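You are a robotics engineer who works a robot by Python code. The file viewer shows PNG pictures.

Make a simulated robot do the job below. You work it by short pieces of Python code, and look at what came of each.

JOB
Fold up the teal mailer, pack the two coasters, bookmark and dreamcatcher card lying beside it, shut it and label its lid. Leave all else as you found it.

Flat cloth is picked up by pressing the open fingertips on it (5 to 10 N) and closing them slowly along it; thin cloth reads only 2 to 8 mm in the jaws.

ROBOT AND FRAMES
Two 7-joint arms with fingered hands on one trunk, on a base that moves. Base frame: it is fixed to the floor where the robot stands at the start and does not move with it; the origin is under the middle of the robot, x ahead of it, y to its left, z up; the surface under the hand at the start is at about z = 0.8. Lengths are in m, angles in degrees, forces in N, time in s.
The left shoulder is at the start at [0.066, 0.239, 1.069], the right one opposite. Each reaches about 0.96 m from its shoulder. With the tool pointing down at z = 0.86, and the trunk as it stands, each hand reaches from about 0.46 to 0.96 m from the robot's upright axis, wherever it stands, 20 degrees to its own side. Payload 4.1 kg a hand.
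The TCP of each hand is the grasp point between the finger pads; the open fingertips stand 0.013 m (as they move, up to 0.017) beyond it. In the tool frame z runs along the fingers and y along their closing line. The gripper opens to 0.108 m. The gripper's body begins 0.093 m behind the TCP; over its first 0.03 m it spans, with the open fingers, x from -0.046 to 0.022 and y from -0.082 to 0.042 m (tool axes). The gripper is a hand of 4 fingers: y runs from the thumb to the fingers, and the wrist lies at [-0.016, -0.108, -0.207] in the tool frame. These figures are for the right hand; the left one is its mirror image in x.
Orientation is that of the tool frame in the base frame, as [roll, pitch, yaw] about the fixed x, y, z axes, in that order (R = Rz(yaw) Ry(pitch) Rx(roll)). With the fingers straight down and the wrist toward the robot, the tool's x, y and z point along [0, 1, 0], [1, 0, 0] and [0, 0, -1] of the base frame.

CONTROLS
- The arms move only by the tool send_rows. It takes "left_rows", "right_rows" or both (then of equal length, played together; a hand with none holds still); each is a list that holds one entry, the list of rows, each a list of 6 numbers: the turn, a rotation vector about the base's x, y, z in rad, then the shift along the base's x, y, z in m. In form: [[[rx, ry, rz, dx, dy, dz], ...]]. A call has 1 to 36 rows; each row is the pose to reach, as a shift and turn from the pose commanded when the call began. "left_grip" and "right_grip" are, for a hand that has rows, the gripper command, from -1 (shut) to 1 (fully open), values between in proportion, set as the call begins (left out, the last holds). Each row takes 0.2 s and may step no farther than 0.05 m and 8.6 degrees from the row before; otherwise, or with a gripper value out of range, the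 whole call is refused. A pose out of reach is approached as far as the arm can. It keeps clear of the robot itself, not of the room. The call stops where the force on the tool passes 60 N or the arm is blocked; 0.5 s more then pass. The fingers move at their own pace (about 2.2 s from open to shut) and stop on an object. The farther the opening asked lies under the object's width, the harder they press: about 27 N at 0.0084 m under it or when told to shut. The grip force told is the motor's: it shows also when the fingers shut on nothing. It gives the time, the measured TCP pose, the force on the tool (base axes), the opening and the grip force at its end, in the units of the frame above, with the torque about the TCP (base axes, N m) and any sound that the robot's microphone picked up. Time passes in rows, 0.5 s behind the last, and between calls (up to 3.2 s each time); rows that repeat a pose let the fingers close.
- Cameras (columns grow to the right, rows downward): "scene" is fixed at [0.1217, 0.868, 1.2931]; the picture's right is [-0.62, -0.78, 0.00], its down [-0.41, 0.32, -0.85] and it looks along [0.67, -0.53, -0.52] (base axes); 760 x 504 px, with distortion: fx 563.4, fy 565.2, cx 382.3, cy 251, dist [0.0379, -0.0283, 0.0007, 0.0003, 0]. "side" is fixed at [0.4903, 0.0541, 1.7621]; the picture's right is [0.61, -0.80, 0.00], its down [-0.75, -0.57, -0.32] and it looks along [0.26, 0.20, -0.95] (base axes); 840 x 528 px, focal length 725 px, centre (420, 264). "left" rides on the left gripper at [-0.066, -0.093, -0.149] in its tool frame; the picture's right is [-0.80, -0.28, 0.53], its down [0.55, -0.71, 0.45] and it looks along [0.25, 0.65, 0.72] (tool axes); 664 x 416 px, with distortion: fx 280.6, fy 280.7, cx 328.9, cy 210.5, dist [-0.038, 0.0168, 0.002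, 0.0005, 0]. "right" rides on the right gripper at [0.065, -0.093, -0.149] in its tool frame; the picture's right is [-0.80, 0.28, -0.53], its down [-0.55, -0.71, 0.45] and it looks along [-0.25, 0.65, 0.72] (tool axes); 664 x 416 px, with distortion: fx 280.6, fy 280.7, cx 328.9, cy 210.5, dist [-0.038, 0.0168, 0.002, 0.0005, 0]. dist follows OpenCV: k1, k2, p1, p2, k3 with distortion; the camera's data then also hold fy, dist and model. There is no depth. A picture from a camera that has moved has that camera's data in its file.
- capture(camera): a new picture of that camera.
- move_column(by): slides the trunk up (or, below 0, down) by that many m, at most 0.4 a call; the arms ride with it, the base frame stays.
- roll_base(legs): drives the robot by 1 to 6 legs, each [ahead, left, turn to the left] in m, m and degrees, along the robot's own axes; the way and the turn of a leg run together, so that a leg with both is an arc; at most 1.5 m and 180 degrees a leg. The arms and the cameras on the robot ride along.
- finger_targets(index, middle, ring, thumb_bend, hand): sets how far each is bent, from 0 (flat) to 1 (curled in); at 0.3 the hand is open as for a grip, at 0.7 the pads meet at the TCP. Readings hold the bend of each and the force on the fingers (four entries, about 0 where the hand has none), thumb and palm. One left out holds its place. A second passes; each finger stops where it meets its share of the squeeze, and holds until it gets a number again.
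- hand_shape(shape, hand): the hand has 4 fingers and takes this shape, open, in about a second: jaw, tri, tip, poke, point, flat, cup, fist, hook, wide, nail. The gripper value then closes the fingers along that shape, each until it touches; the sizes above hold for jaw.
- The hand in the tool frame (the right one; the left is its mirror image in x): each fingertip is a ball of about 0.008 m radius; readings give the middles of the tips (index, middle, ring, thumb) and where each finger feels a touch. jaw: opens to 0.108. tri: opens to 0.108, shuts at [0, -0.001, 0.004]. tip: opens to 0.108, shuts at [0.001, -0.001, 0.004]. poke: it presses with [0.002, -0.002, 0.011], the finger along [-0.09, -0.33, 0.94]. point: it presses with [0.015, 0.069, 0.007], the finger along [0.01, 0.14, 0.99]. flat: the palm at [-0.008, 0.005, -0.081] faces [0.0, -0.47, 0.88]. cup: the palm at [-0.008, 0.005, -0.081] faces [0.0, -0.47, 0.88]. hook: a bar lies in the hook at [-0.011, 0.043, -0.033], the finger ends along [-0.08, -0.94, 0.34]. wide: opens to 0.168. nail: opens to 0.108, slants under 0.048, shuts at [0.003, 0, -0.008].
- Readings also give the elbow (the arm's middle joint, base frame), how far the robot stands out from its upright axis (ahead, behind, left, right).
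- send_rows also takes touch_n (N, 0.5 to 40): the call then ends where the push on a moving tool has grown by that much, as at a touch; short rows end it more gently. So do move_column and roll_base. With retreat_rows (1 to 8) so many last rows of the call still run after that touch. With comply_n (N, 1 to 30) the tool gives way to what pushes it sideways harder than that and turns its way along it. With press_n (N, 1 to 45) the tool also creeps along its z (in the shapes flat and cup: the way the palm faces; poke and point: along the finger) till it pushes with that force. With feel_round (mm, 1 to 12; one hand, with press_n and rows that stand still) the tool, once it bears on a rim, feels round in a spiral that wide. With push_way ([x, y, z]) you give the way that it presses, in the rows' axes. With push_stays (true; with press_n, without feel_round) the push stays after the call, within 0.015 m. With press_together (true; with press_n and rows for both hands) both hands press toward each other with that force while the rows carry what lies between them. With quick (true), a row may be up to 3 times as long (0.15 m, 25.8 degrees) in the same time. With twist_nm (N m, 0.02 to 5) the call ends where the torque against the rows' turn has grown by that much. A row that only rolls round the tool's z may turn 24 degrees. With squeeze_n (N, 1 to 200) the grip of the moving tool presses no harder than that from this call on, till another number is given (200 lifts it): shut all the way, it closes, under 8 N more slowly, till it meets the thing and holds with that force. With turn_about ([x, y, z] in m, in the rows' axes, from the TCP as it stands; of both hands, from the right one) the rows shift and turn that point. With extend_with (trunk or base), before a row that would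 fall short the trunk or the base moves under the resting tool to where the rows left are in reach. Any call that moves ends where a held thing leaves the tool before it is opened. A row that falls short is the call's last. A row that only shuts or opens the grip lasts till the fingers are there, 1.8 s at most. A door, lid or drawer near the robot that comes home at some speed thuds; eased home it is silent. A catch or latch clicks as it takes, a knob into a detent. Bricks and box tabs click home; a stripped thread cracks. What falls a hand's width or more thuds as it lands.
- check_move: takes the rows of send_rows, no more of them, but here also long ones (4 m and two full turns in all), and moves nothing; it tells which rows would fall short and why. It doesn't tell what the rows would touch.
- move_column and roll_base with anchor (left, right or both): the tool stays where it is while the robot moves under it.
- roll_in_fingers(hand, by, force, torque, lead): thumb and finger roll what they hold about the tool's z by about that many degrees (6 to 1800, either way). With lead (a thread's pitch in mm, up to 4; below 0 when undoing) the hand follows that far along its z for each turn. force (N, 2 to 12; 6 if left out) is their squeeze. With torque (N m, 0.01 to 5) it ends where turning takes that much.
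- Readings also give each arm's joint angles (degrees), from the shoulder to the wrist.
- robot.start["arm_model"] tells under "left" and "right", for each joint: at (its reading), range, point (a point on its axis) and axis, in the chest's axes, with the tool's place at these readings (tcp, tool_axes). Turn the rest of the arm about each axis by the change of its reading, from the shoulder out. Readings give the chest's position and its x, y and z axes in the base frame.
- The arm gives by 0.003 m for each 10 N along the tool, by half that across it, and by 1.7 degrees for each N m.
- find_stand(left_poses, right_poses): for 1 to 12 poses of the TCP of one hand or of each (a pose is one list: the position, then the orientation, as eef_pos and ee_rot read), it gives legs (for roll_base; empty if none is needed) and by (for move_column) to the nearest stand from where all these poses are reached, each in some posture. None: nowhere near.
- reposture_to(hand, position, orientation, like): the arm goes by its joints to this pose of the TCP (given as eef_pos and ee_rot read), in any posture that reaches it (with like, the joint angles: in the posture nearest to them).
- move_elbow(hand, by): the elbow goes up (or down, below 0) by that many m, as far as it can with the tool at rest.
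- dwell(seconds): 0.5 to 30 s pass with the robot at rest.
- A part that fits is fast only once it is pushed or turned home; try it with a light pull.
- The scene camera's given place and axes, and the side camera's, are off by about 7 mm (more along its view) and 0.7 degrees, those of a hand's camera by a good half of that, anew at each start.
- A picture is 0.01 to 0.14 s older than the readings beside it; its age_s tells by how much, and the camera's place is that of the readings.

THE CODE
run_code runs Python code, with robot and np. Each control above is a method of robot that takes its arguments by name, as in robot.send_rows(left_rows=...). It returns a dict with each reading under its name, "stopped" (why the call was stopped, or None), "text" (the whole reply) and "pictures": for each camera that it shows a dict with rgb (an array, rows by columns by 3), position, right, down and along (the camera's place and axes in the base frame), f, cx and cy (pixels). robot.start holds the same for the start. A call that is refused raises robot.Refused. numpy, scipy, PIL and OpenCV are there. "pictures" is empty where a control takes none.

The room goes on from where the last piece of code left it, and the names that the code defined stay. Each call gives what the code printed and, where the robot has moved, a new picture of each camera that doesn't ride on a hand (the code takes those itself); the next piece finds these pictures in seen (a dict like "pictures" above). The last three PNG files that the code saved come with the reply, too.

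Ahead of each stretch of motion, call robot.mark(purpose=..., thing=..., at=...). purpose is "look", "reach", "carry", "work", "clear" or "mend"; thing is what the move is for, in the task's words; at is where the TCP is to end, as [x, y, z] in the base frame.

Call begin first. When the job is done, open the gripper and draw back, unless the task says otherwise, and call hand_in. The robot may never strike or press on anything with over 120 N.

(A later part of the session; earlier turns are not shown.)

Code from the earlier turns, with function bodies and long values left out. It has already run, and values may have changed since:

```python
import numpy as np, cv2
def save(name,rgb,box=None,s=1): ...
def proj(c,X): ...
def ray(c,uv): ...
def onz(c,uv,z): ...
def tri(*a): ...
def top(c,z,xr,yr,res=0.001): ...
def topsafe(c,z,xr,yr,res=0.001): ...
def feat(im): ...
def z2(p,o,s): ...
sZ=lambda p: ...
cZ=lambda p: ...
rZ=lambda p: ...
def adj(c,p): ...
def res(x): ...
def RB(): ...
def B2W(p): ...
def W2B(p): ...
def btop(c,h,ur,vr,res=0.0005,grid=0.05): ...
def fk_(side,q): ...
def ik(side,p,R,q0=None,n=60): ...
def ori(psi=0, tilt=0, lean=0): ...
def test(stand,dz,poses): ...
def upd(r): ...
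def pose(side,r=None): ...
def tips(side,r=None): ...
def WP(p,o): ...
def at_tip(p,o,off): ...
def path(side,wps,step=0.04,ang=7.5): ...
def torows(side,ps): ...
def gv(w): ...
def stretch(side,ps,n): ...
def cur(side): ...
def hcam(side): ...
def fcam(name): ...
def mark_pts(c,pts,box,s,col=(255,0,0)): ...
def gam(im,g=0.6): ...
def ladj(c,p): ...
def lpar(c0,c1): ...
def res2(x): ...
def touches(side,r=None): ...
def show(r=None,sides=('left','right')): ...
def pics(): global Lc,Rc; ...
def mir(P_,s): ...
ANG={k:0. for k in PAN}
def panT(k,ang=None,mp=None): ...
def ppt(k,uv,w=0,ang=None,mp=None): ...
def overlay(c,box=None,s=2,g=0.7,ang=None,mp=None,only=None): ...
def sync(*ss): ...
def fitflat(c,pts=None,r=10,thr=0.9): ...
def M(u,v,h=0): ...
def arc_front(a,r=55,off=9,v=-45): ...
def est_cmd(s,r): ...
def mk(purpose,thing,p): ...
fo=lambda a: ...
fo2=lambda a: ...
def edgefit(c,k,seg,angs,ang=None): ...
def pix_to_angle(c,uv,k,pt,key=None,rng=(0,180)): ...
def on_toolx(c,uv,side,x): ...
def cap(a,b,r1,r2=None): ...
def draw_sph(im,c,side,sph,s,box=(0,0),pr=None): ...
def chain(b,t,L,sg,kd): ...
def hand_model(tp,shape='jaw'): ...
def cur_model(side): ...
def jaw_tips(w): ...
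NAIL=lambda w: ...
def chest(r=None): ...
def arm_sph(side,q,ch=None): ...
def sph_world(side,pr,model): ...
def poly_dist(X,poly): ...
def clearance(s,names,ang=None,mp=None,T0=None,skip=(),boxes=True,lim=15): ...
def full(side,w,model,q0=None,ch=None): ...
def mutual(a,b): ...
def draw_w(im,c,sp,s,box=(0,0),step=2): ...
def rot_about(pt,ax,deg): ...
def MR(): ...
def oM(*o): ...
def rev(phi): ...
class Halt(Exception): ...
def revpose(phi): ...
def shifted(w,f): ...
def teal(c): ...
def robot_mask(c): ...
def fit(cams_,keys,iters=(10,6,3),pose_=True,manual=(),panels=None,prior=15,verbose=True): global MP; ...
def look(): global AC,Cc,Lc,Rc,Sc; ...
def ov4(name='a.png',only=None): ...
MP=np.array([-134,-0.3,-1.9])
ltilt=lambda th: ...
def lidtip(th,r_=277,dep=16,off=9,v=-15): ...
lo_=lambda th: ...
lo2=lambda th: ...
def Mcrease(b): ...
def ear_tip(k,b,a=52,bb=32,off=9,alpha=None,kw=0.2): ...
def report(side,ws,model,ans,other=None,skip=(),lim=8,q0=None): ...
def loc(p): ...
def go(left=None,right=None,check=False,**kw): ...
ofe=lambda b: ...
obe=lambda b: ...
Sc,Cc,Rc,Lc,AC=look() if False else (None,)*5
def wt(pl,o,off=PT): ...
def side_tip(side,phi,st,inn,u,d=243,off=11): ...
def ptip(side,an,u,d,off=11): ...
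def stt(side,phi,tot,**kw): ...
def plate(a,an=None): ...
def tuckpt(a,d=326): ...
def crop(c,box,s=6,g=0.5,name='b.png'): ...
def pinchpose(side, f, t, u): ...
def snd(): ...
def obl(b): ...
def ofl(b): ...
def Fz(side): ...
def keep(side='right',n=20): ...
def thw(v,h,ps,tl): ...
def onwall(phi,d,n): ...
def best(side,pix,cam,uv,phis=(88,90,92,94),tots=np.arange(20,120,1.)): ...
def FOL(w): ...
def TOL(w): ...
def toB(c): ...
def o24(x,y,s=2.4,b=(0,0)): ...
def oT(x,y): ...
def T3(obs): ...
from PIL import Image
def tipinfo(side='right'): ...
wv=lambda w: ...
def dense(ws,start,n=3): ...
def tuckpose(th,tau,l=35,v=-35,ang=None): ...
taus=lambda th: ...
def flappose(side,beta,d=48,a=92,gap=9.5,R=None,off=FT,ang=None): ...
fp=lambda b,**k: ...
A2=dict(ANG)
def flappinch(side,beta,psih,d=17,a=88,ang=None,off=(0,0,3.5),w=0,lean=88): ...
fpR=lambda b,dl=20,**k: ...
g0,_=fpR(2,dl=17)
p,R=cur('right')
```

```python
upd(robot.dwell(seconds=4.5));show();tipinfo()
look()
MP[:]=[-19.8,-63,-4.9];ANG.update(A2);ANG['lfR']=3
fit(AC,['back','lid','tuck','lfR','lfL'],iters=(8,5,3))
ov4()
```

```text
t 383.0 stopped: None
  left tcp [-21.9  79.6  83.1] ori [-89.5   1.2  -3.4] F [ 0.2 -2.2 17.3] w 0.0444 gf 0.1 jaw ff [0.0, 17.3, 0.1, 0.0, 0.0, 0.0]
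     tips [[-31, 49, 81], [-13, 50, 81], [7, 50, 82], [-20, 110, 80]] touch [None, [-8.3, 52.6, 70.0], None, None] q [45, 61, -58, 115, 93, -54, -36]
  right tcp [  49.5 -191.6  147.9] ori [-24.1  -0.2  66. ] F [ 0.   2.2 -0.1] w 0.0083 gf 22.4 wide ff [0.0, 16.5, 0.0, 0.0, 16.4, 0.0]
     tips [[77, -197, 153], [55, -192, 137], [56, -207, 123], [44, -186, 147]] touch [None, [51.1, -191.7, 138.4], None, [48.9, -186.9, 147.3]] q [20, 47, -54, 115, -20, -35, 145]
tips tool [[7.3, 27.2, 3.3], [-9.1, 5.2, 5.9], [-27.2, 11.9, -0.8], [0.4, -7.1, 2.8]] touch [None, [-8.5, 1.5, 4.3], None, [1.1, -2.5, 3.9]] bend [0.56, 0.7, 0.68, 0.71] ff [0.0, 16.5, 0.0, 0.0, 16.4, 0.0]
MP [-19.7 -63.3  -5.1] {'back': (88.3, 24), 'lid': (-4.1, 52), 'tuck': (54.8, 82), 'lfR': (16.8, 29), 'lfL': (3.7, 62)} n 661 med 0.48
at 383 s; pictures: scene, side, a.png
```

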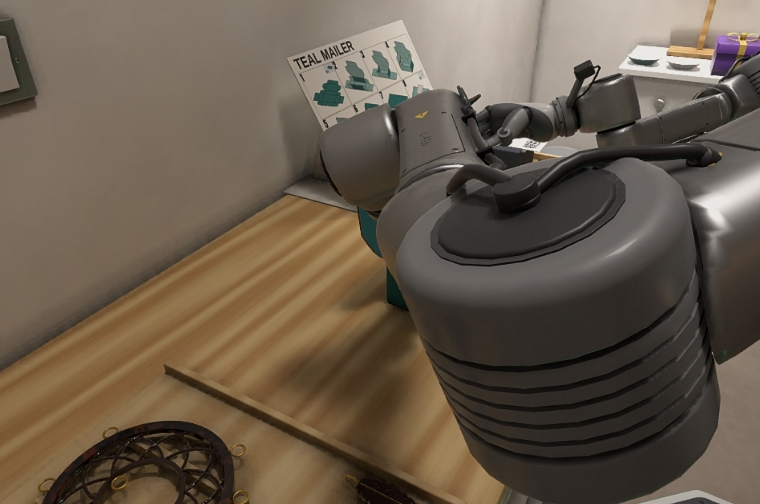

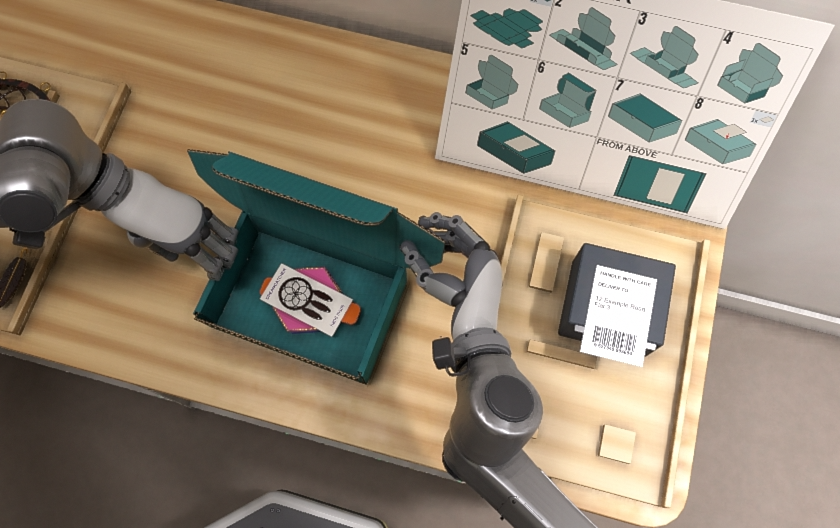

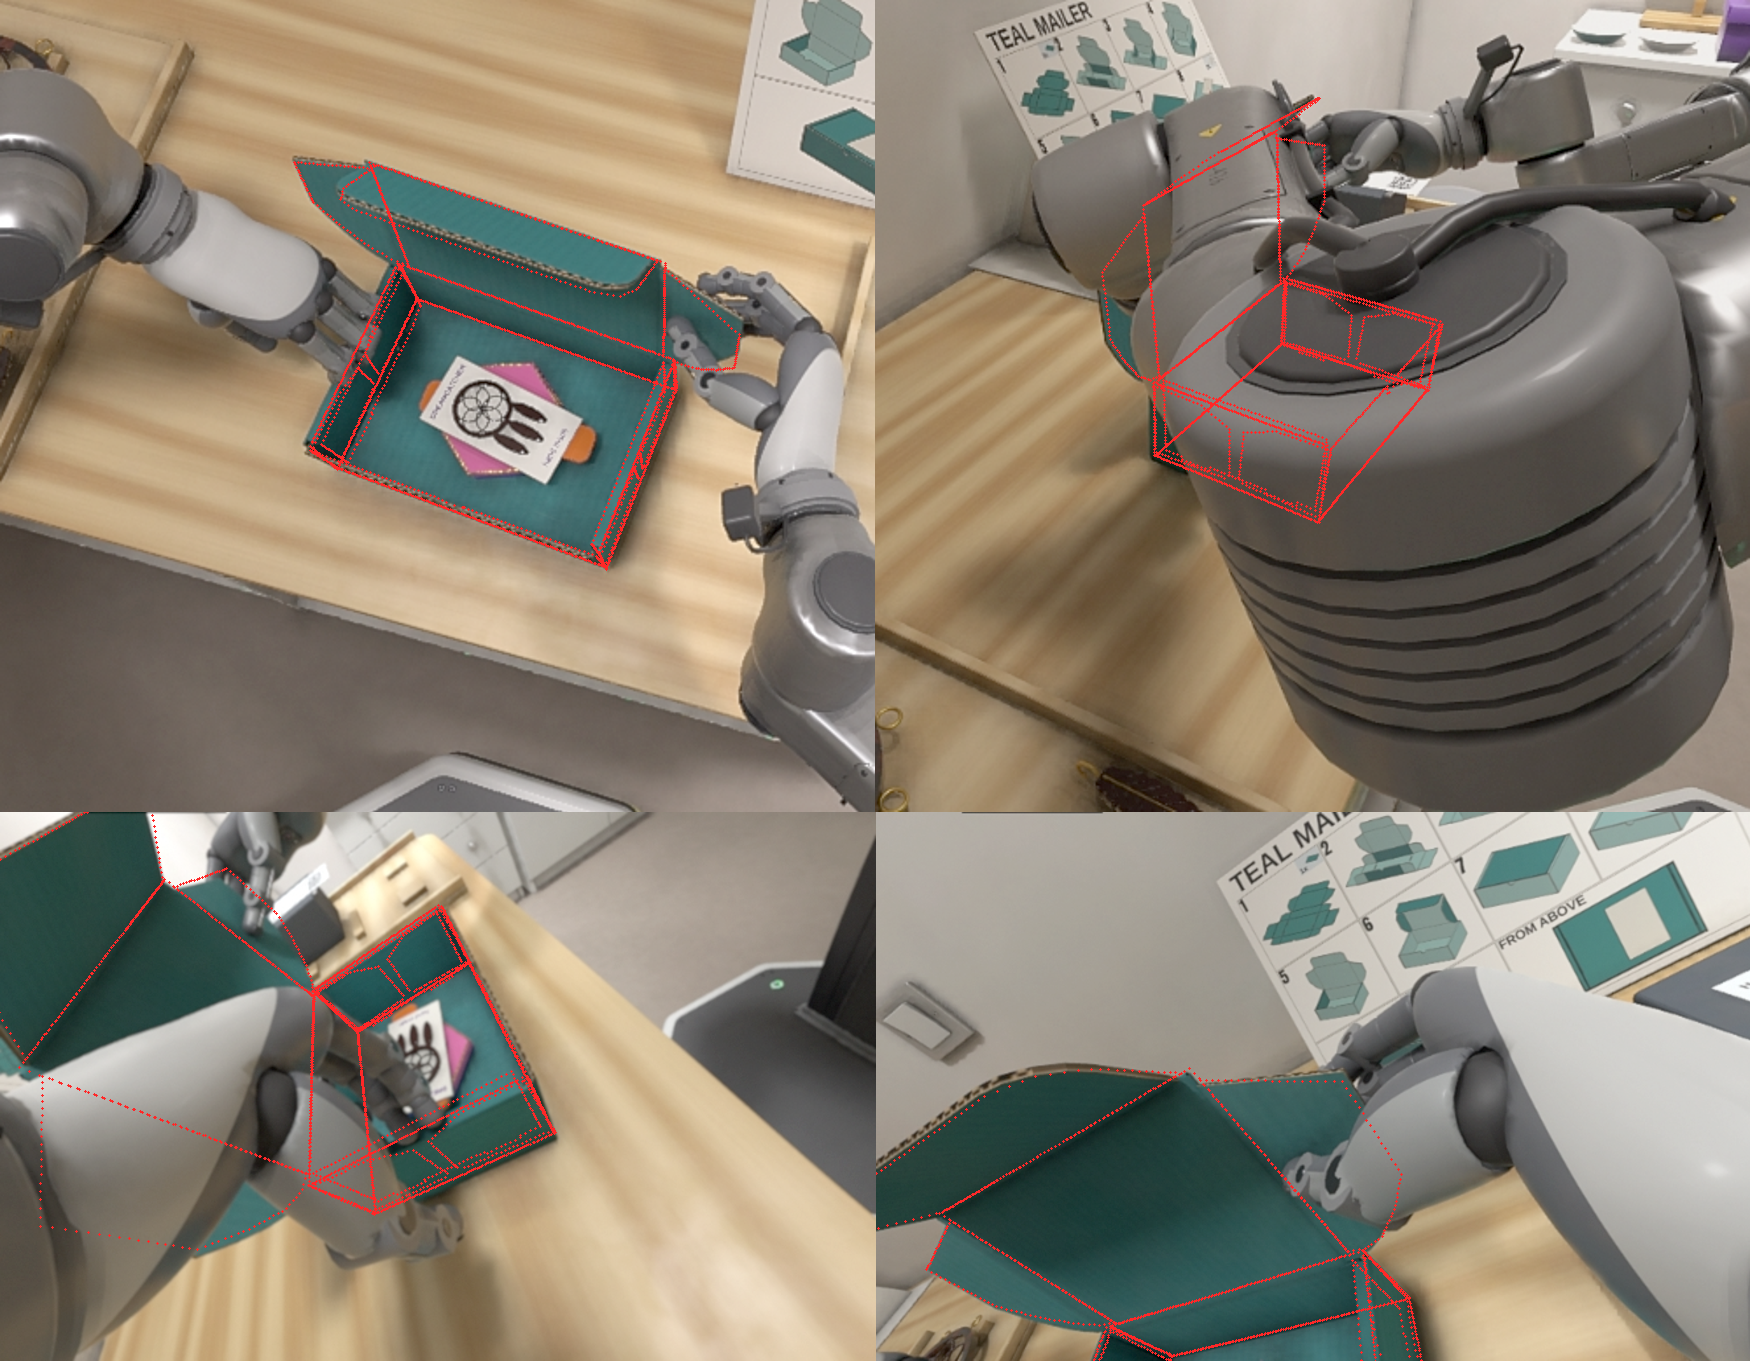

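```python
A2.update(back=86,lid=4)
mk('work','right lid flap of the mailer',fpR(72)[0][0])
FS=[fpR(b,dl=dl,d=18) for b,dl in ((14,14),(22,16),(30,18),(38,18),(46,18),(54,18),(62,17),(70,16))]
r=go(right=[f[0] for f in FS],held=True)
show();tipinfo()
look()
ANG.update(A2);ANG['lfR']=70
fit(AC,['lid','lfR'],iters=(8,5,3),pose_=False)
fit(AC,['back','lid','tuck','lfR','lfL'],iters=(5,3))
ov4()
```

```text
t 386.3 stopped: None
  right tcp [  27.7 -177.1  149.7] ori [-91.    0.2  66.2] F [-1.2 -2.3  0.7] w 0.0084 gf 21.9 wide ff [0.0, 17.2, 1.1, 0.0, 17.1, 0.0]
     tips [[33, -204, 155], [29, -182, 139], [16, -187, 124], [31, -170, 149]] touch [None, [28.2, -178.7, 139.7], [14.6, -180.7, 125.1], [32.6, -173.9, 148.2]] q [17, 3, -52, 99, -58, -104, 153]
t 386.3 stopped: None
  left tcp [-22.4  81.8  80.3] ori [-89.5   1.2  -3.7] F [-0.2  0.9 17.4] w 0.0446 gf 0.0 jaw ff [5.7, 15.7, 0.1, 0.0, 0.0, 0.0]
     tips [[-32, 51, 77], [-12, 54, 77], [6, 52, 79], [-20, 111, 76]] touch [[-28.8, 48.4, 69.7], [-11.3, 51.1, 68.7], None, None] q [45, 61, -58, 115, 94, -54, -36]
  right tcp [  27.7 -177.1  149.7] ori [-91.    0.2  66.2] F [-1.2 -2.3  0.7] w 0.0084 gf 21.9 wide ff [0.0, 17.2, 1.1, 0.0, 17.1, 0.0]
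     tips [[33, -204, 155], [29, -182, 139], [16, -187, 124], [31, -170, 149]] touch [None, [28.2, -178.7, 139.7], [14.6, -180.7, 125.1], [32.6, -173.9, 148.2]] q [17, 3, -52, 99, -58, -104, 153]
tips tool [[7.3, 27.2, 3.3], [-9.1, 5.2, 5.9], [-28.5, 10.4, 0.0], [0.5, -7.5, 2.8]] touch [None, [-8.9, 1.6, 4.5], [-27.8, 3.7, -2.0], [0.6, -3.3, 5.0]] bend [0.56, 0.7, 0.69, 0.69] ff [0.0, 17.2, 1.1, 0.0, 17.1, 0.0]
MP [-19.7 -63.3  -5.1] {'lid': (0.7, 46), 'lfR': (71.5, 20)} n 481 med 0.95
MP [-21.3 -61.9  -6.1] {'back': (90.3, 2), 'lid': (-6.5, 46), 'tuck': (54.6, 71), 'lfR': (72.6, 40), 'lfL': (0.5, 36)} n 557 med 0.45
at 386 s; pictures: scene, side, a.png
```

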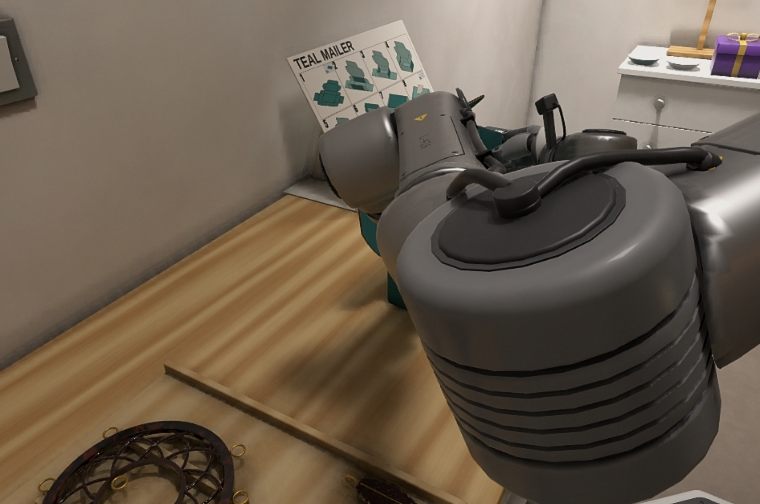

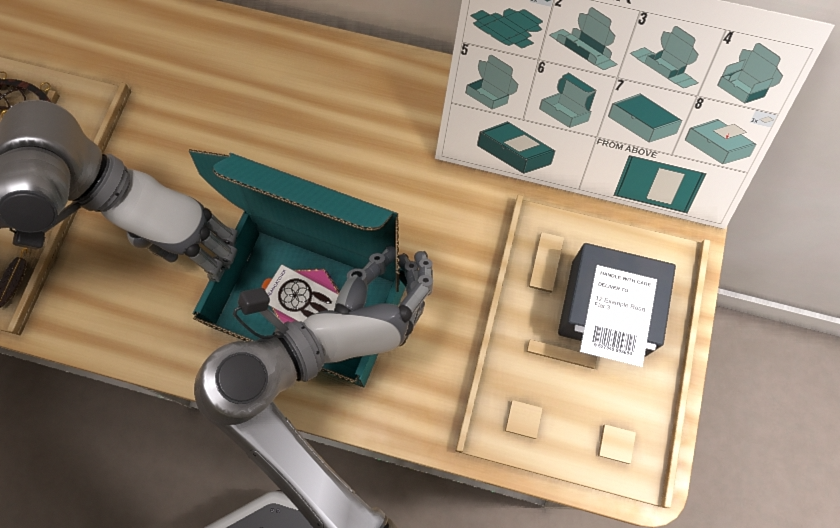

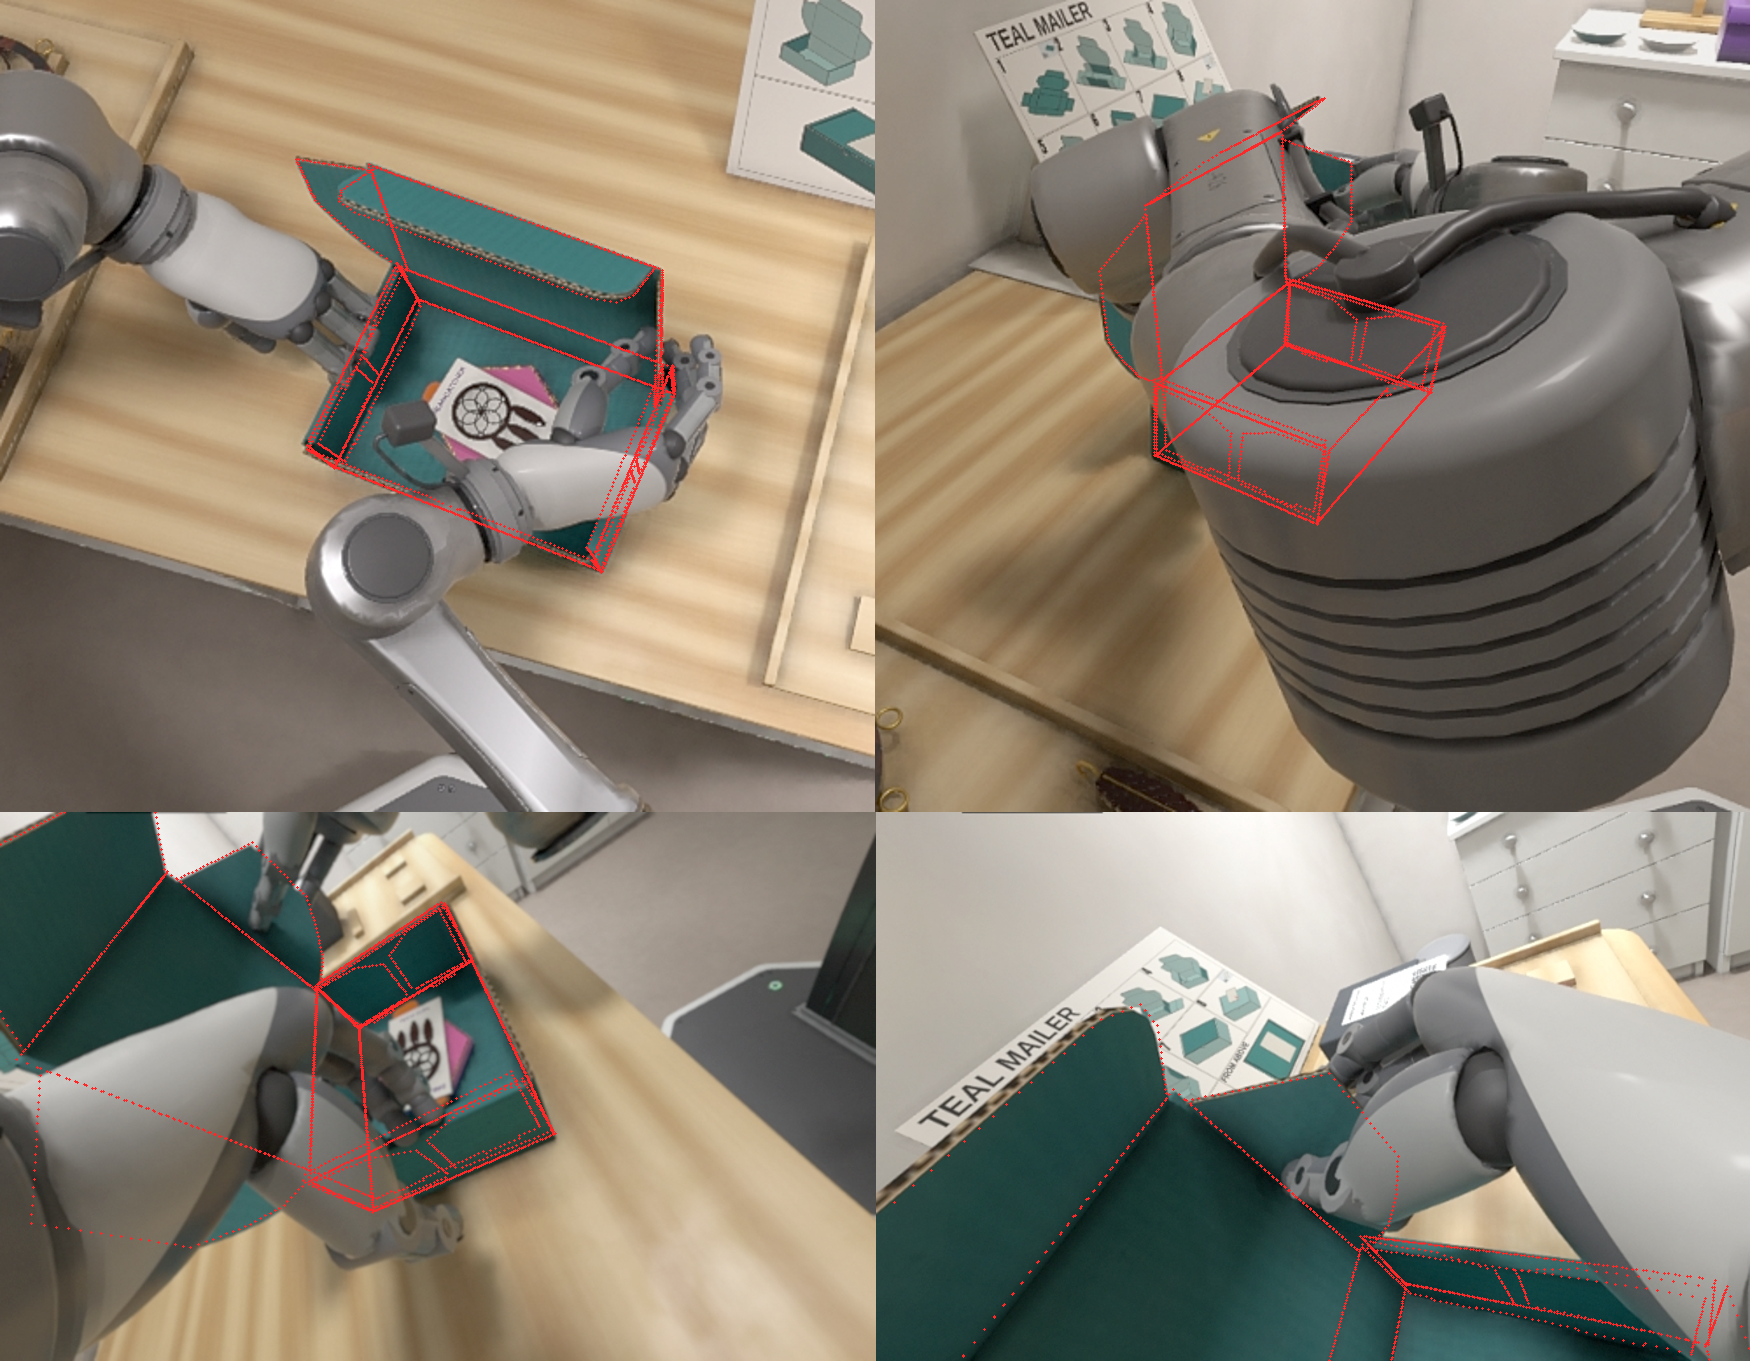

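```python
MP[:]=[-21,-62.3,-5.9];A2.update(back=87,lid=0,lfL=0,tuck=54.5)
pp=lambda b,ph,d,y=26,ln=66,a=76,side='right':flappinch(side,b,ph,d=d,off=(-9,y,4),w=-9,lean=ln,a=a)
PS=[pp(72,85,27,y=12),pp(74,84,36,y=19),pp(80,83,43,y=25),pp(92,81,45),pp(104,79,45,ln=68),pp(116,77,45,ln=70),pp(128,75,45,ln=72),pp(139,73,45,ln=73)]
oL=full('left',cur('left'),cur_model('left'))
report('right',[f[0] for f in PS[2:]],hand_model(jaw_tips(36)),[f[1] for f in PS[2:]],other=oL,lim=10)
go(right=[f[0] for f in PS],check=True)
print(np.round(cur('right')[0]),[np.round(f[0][0]) for f in PS[:3]])
```

```text
0 [   7 -159  157] {'index/lfR': 6, 'indextip/lfR': -1, 'middletip/lfR': -1, 'ringtip/lfR': -1} ('arm', 'index', 131) [ 101 -105  152] 
1 [   3 -149  158] {'index/lfR': 7, 'indextip/lfR': -3, 'middletip/lfR': -1, 'ringtip/lfR': 1} ('wrist', 'index', 135) [ 102 -104  151] 
2 [   2 -139  158] {'index/lfR': 9, 'indextip/lfR': -4, 'middletip/lfR': -1, 'ringtip/lfR': 3} ('thumb', 'middle', 129) [ 101 -102  153] 
3 [   3 -130  157] {'indextip/lfR': -5, 'middletip/lfR': -1, 'ringtip/lfR': 5} ('thumb', 'middle', 121) [ 101 -100  155] 
4 [   6 -122  157] {'indextip/lfR': -6, 'middletip/lfR': -1, 'ringtip/lfR': 6} ('thumb', 'middle', 113) [100 -98 157] 
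5 [  10 -115  157] {'indextip/lfR': -6, 'middletip/lfR': -1, 'ringtip/lfR': 6} ('thumb', 'middle', 108) [ 99 -96 158] 
8 rows: every row is in reach
[  29. -176.  149.] [array([  25., -175.,  156.]), array([  16., -168.,  157.]), array([   7., -159.,  157.])]
at 386 s; pictures: scene, side
```

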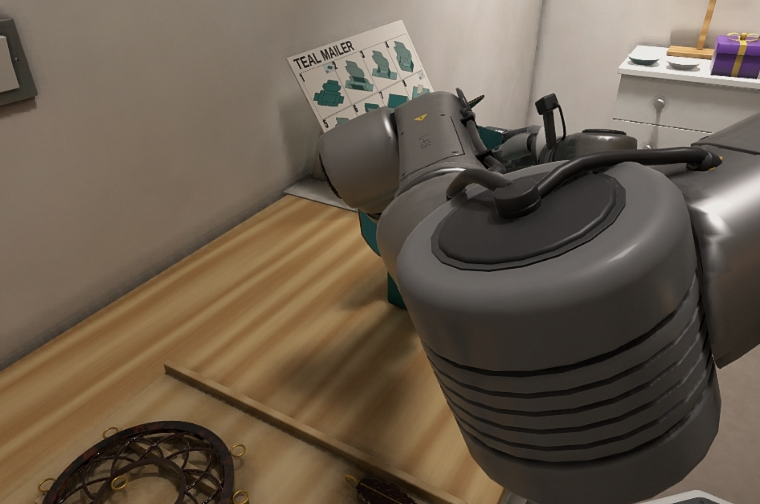

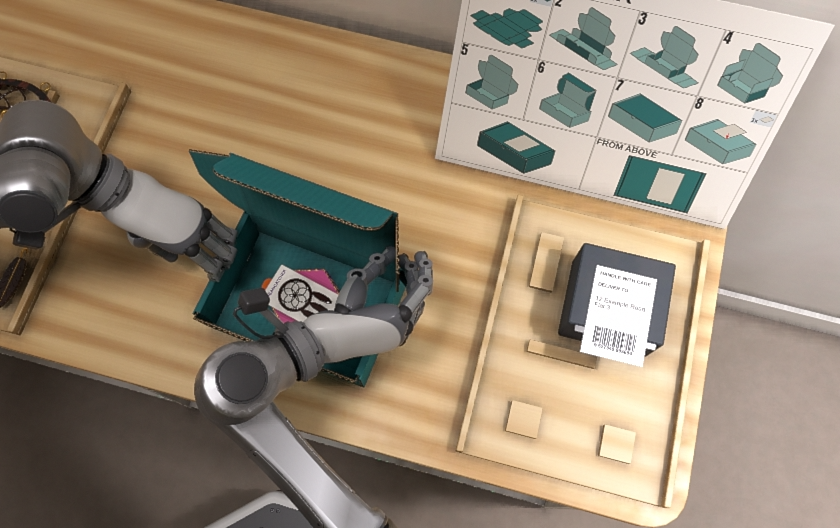

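```python
p,R=cur('right')
r=go(right=[(p,R)],rg=wv(36),quiet=True)
PS=[pp(56,84,40),pp(68,83,45),pp(80,82,45),pp(92,81,45),pp(104,79,45,ln=68),pp(116,77,45,ln=70),pp(128,75,45,ln=72),pp(137,73,45,ln=73)]
mk('work','right lid flap of the mailer',PS[-1][0][0])
r=go(right=[(f[0][0],f[0][1],10) for f in PS])
show();tipinfo()
look()
ANG.update(A2);ANG['lfR']=135
fit(AC,['lid','lfR'],iters=(8,5,3),pose_=False)
fit(AC,['back','lid','tuck','lfR','lfL'],iters=(5,3))
ov4()
```

```text
t 392.8 stopped: None
  right tcp [  10.6 -117.   158.9] ori [-79.3   0.3  73. ] F [-1.7 -2.   0.3] w 0.0377 gf 0.0 wide ff [2.8, 0.0, 0.0, 0.1, 0.0, 0.0]
     tips [[21, -142, 165], [16, -141, 148], [7, -144, 133], [8, -90, 156]] touch [[31.0, -141.3, 168.3], None, None, None] q [16, 5, -60, 100, -61, -97, 158]
t 392.8 stopped: None
  left tcp [-22.1  82.3  80.6] ori [-89.2   1.1  -3.6] F [ 0.9  1.8 19.5] w 0.0439 gf 0.0 jaw ff [15.3, 18.2, 0.1, 0.0, 0.0, 0.0]
     tips [[-30, 53, 78], [-13, 54, 78], [6, 53, 79], [-20, 112, 77]] touch [[-27.5, 52.0, 70.0], [-8.3, 53.8, 69.1], None, None] q [45, 61, -59, 115, 93, -54, -36]
  right tcp [  10.6 -117.   158.9] ori [-79.3   0.3  73. ] F [-1.7 -2.   0.3] w 0.0377 gf 0.0 wide ff [2.8, 0.0, 0.0, 0.1, 0.0, 0.0]
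     tips [[21, -142, 165], [16, -141, 148], [7, -144, 133], [8, -90, 156]] touch [[31.0, -141.3, 168.3], None, None, None] q [16, 5, -60, 100, -61, -97, 158]
tips tool [[7.4, 27.1, 3.8], [-10.6, 24.5, 4.4], [-27.2, 26.1, -0.7], [-2.2, -27.0, 3.5]] touch [[13.4, 27.8, 12.2], None, None, None] bend [0.57, 0.58, 0.57, 0.56] ff [2.8, 0.0, 0.0, 0.1, 0.0, 0.0]
MP [-21.  -62.3  -5.9] {'lid': (-0.6, 41), 'lfR': (139.7, 24)} n 451 med 0.5
MP [-21.4 -60.5  -6. ] {'back': (88.5, 17), 'lid': (-3.0, 39), 'tuck': (49.9, 74), 'lfR': (140.2, 28), 'lfL': (-164.3, 12)} n 527 med 0.4
at 393 s; pictures: scene, side, a.png
```

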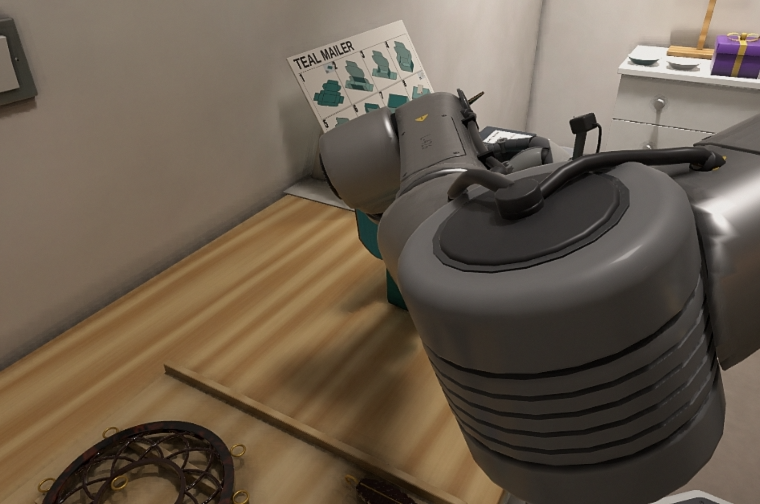

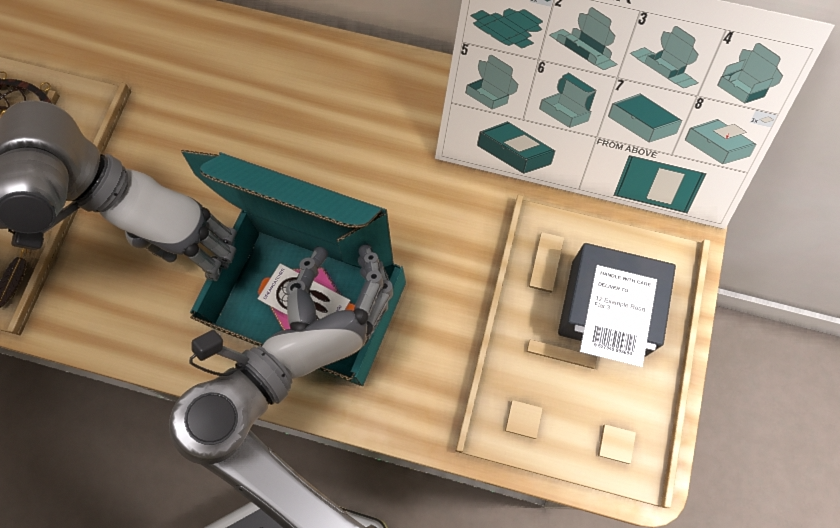

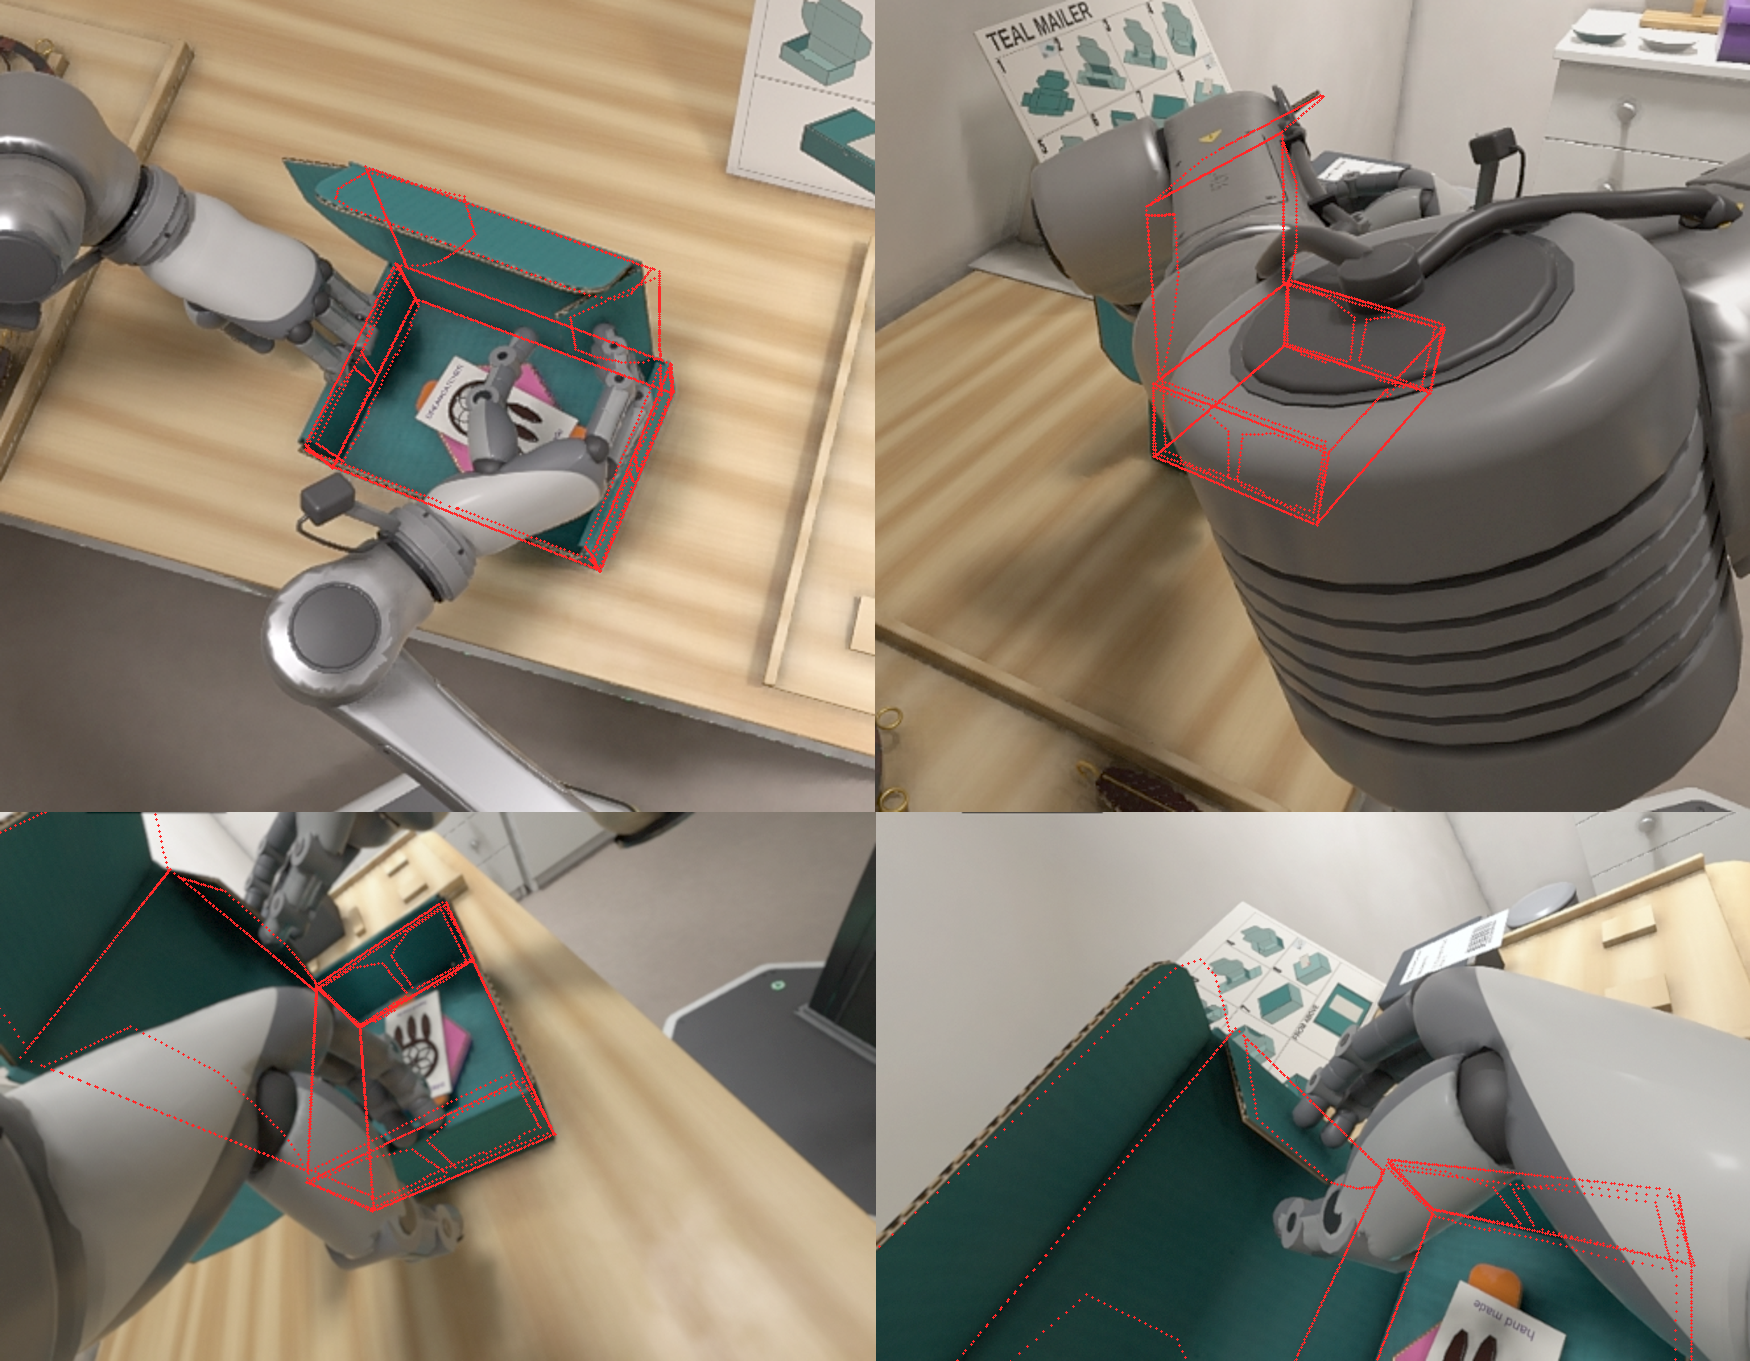

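```python
MP[:]=[-21,-62.3,-5.9];A3=dict(A2);A3.update(lfR=69,lid=6,lfL=0)
oHR=oM(90,0,-6);offR=np.array([0,26,4.])
pHR=M(-2,-107.5,71.5+8)-oHR@offR
b1=pp(100,75,46,ln=72)[0];b2=pp(70,72,50,ln=70)[0]
wsR=[(pp(120,74,45,ln=73)[0][0],b1[1],8),(b1[0],b1[1],9),(b2[0],b2[1],12),(b2[0]+[-42,-6,0],oM(-62,0,64),20),(M(-55,-150,150),oM(0,0,42)),(M(-30,-142,122),oM(62,0,8)),(pHR+[-2,-2,18],oHR)]
report('right',dense(wsR[3:]+[(pHR,oHR)],wsR[2][:2],2),hand_model(jaw_tips(36)),A3,other=oL,lim=16)
go(right=wsR,check=True)
```

```text
0 [ -24 -171  157] {'index/lfR': 8, 'indextip/lfR': -2, 'middletip/lfR': -2, 'ringtip/lfR': 6} ('thumbtip', 'middle', 162) [115 -94 149] 
1 [ -45 -174  157] {'indextip/lfR': 4, 'middletip/lfR': 13} ('thumbtip', 'middle', 170) [121 -93 145] 
2 [ -68 -190  154] {} ('thumbtip', 'middle', 202) [136 -75 131] 
3 [ -91 -206  150] {} ('indextip', 'middle', 220) [140 -49 116] 
4 [ -78 -203  136] {'index/lfR': 14, 'middle/lfR': 6, 'middletip/lfR': 11} ('indextip', 'middle', 202) [135 -34  86] 
5 [ -65 -200  122] {'middle/lfR': 3, 'middletip/lfR': 14, 'ring/lfR': -11, 'ringtip/lfR': -6, 'palm/lfR': 13} ('middle', 'middle', 181) [130 -27  52] 
6 [ -52 -199  112] {'middle/lfR': 11, 'ring/lfR': -8, 'ringtip/lfR': 1, 'palm/lfR': 0} ('middle', 'middle', 168) [126 -20  38] 
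7 [ -39 -197  101] {'indextip/stripR': 15, 'ring/lfR': 2, 'ringtip/lfR': 5, 'palm/lfR': -15} ('middle', 'middle', 158) [123 -13  25] 
8 [ -38 -196   92] {'indextip/sideR': 8, 'middletip/sideR': 10, 'ringtip/sideR': 16, 'indextip/stripR': 6, 'middletip/stripR': 8, 'ringtip/stripR': 14, 'indextip/inR': 9, 'middletip/inR': 11, 'ring/lfR': 3, 'ringtip/lfR': 8, 'palm/lfR': -16} ('middle', 'middle', 156) [122 -13  25] 
9 [ -37 -195   83] {'indextip/feR': 12, 'middletip/beR': 15, 'ringtip/beR': 13, 'indextip/sideR': 0, 'middletip/sideR': 2, 'ringtip/sideR': 7, 'index/stripR': 14, 'indextip/stripR': -3, 'middle/stripR': 14, 'middletip/stripR': -1, 'ringtip/stripR': 5, 'index/inR': 15, 'indextip/inR': 0, 'middle/inR': 15, 'middletip/inR': 2, 'ringtip/inR': 7, 'ring/lfR': 4, 'ringtip/lfR': 12, 'palm/lfR': -15} ('middle', 'middle', 154) [121 -13  25] 
34 rows: every row is in reach
at 393 s; pictures: scene, side
```

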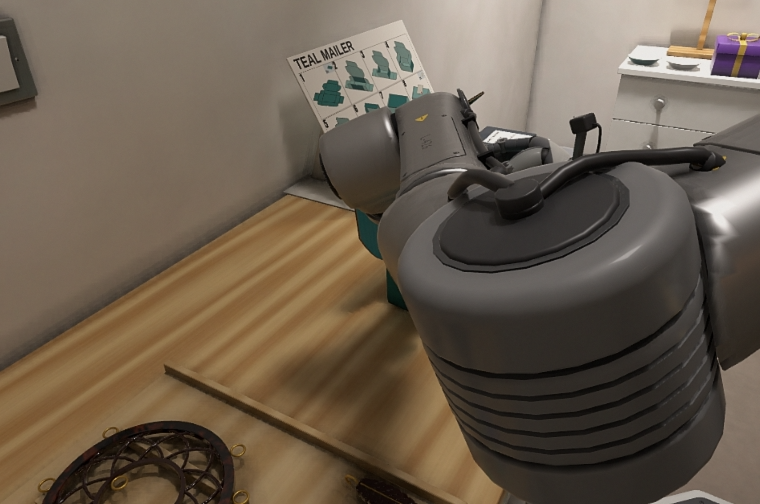

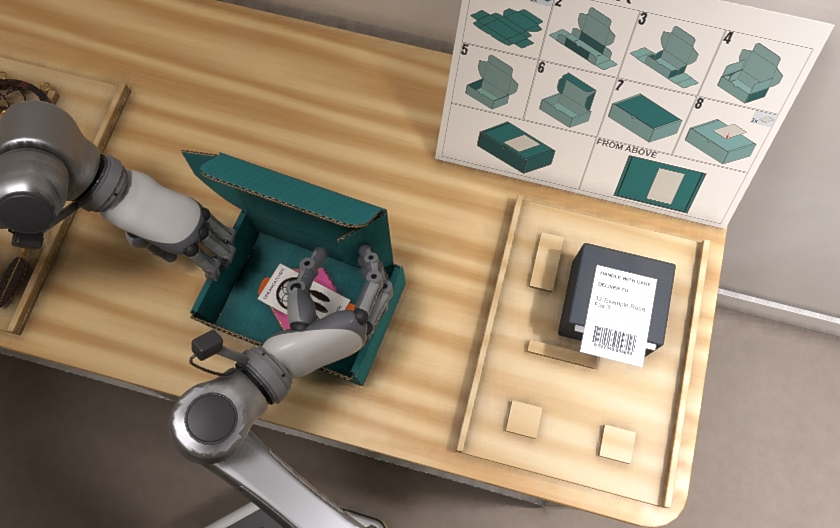

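```python
oHR=oM(50,22,-6);offR=np.array([-9.5,26,4.])
pHR=M(-6,-107.5,71.5+8)-oHR@offR
wsR=wsR[:3]+[(b2[0]+[-45,-6,0],oM(-62,0,64),20),(M(-62,-142,140),oM(-5,10,38)),(pHR+[-4,-3,20],oHR)]
report('right',dense(wsR[3:]+[(pHR,oHR)],wsR[2][:2],2),hand_model(jaw_tips(36)),A3,other=oL,lim=22)
go(right=wsR,check=True)
```

```text
0 [ -25 -171  157] {'index/lfR': 9, 'indextip/lfR': -3, 'middle/lfR': 17, 'middletip/lfR': -1, 'ringtip/lfR': 8} ('thumbtip', 'middle', 162) [115 -95 149] 
1 [ -48 -174  157] {'index/lfR': 22, 'indextip/lfR': 7, 'middletip/lfR': 16} ('thumbtip', 'middle', 170) [121 -94 145] 
2 [ -72 -185  149] {} ('thumbtip', 'middle', 197) [133 -79 131] 
3 [ -97 -197  140] {} ('indextip', 'middle', 215) [140 -61 117] 
4 [ -82 -190  116] {'middle/lfR': 16, 'middletip/lfR': 18} ('indextip', 'middle', 192) [134 -51  99] 
5 [ -67 -182   93] {'indextip/sideR': 21, 'middletip/sideR': 20, 'indextip/stripR': 17, 'middletip/stripR': 18, 'indextip/inR': 18, 'middletip/inR': 21, 'ring/lfR': 3, 'ringtip/lfR': 5} ('index', 'middle', 170) [128 -44  79] 
6 [ -65 -181   83] {'indextip/feR': 19, 'thumbtip/feR': 21, 'indextip/sideR': 14, 'middletip/sideR': 10, 'ringtip/sideR': 17, 'thumbtip/sideR': 19, 'indextip/stripR': 8, 'middletip/stripR': 8, 'ringtip/stripR': 16, 'thumbtip/stripR': 21, 'indextip/inR': 8, 'middletip/inR': 11, 'ring/lfR': 2, 'ringtip/lfR': 8} ('index', 'middle', 168) [127 -43  80] 
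7 [ -63 -179   73] {'indextip/feR': 14, 'middletip/feR': 15, 'thumbtip/feR': 19, 'middletip/beR': 19, 'ringtip/beR': 21, 'indextip/sideR': 9, 'middle/sideR': 20, 'middletip/sideR': 1, 'ringtip/sideR': 7, 'thumbtip/sideR': 18, 'index/stripR': 17, 'indextip/stripR': 1, 'middle/stripR': 16, 'middletip/stripR': -2, 'ring/stripR': 21, 'ringtip/stripR': 7, 'thumbtip/stripR': 21, 'index/inR': 18, 'indextip/inR': 1, 'middle/inR': 17, 'middletip/inR': 1, 'ringtip/inR': 14, 'ring/lfR': 2, 'ringtip/lfR': 11} ('index', 'middle', 166) [125 -42  80] 
28 rows: every row is in reach
at 393 s; pictures: scene, side
```

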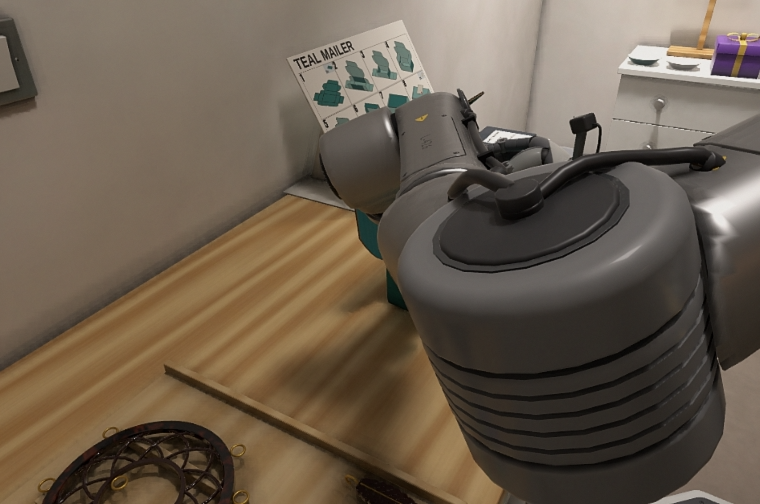

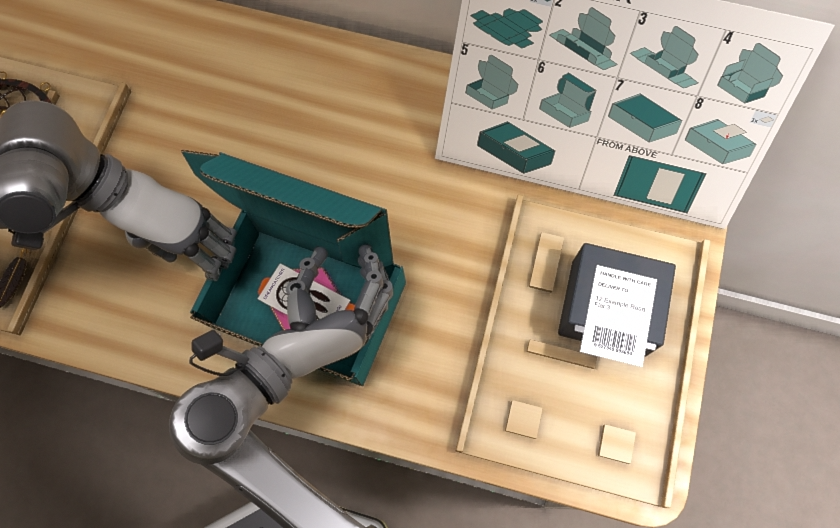

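```python
oHR=oM(52,27,-8)
pHR=M(-14,-107.5,71.5+8)-oHR@offR
wsR=wsR[:5]+[(pHR+[-4,-2,15],oHR)]
mk('clear','right lid flap of the mailer',wsR[3][0])
r=go(right=wsR[:4],quiet=True)
mk('reach','right wall of the mailer',pHR)
r=go(right=wsR[4:])
show()
look()
ANG.update(A3)
fit(AC,['lid','lfR'],iters=(8,5,3),pose_=False)
fit(AC,['back','lid','tuck','lfR'],iters=(5,3))
ov4()
Image.fromarray(btop(Rc,0.0715,(-0.12,0.06),(-0.23,-0.11),0.0002,0.01)).save('t.png')
print(np.round(M(-14,-107.5,71.5),1))
```

```text
t 399.4 stopped: None
  right tcp [ -74.5 -182.5   84.7] ori [46.3 27.  -8.3] F [-0.5  0.3 -0.2] w 0.037 gf 0.1 wide ff [0.1, 0.1, 0.0, 0.0, 0.0, 0.0]
     tips [[-62, -160, 92], [-51, -173, 94], [-40, -186, 101], [-88, -201, 70]] touch None q [33, 58, -84, 126, -32, -40, 80]
t 399.4 stopped: None
  left tcp [-23.5  79.3  81. ] ori [-89.2   1.2  -3.5] F [-0.4  0.2 18.3] w 0.0444 gf 0.0 jaw ff [11.1, 18.8, 0.1, 0.1, 0.1, 0.1]
     tips [[-31, 50, 78], [-13, 51, 78], [5, 50, 80], [-21, 109, 77]] touch [[-28.6, 48.4, 70.7], [-8.3, 52.2, 69.8], None, None] q [45, 61, -58, 115, 93, -54, -36]
  right tcp [ -74.5 -182.5   84.7] ori [46.3 27.  -8.3] F [-0.5  0.3 -0.2] w 0.037 gf 0.1 wide ff [0.1, 0.1, 0.0, 0.0, 0.0, 0.0]
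     tips [[-62, -160, 92], [-51, -173, 94], [-40, -186, 101], [-88, -201, 70]] touch None q [33, 58, -84, 126, -32, -40, 80]
MP [-21.  -62.3  -5.9] {'lid': (4.1, 47), 'lfR': (62.2, 22)} n 916 med 1.05
MP [-23.1 -62.9  -6.3] {'back': (84.2, 60), 'lid': (7.4, 47), 'tuck': (53.6, 107), 'lfR': (63.3, 25)} n 873 med 0.45
[ -48.9 -168.2   71.5]
at 399 s; pictures: scene, side, a.png, t.png
```

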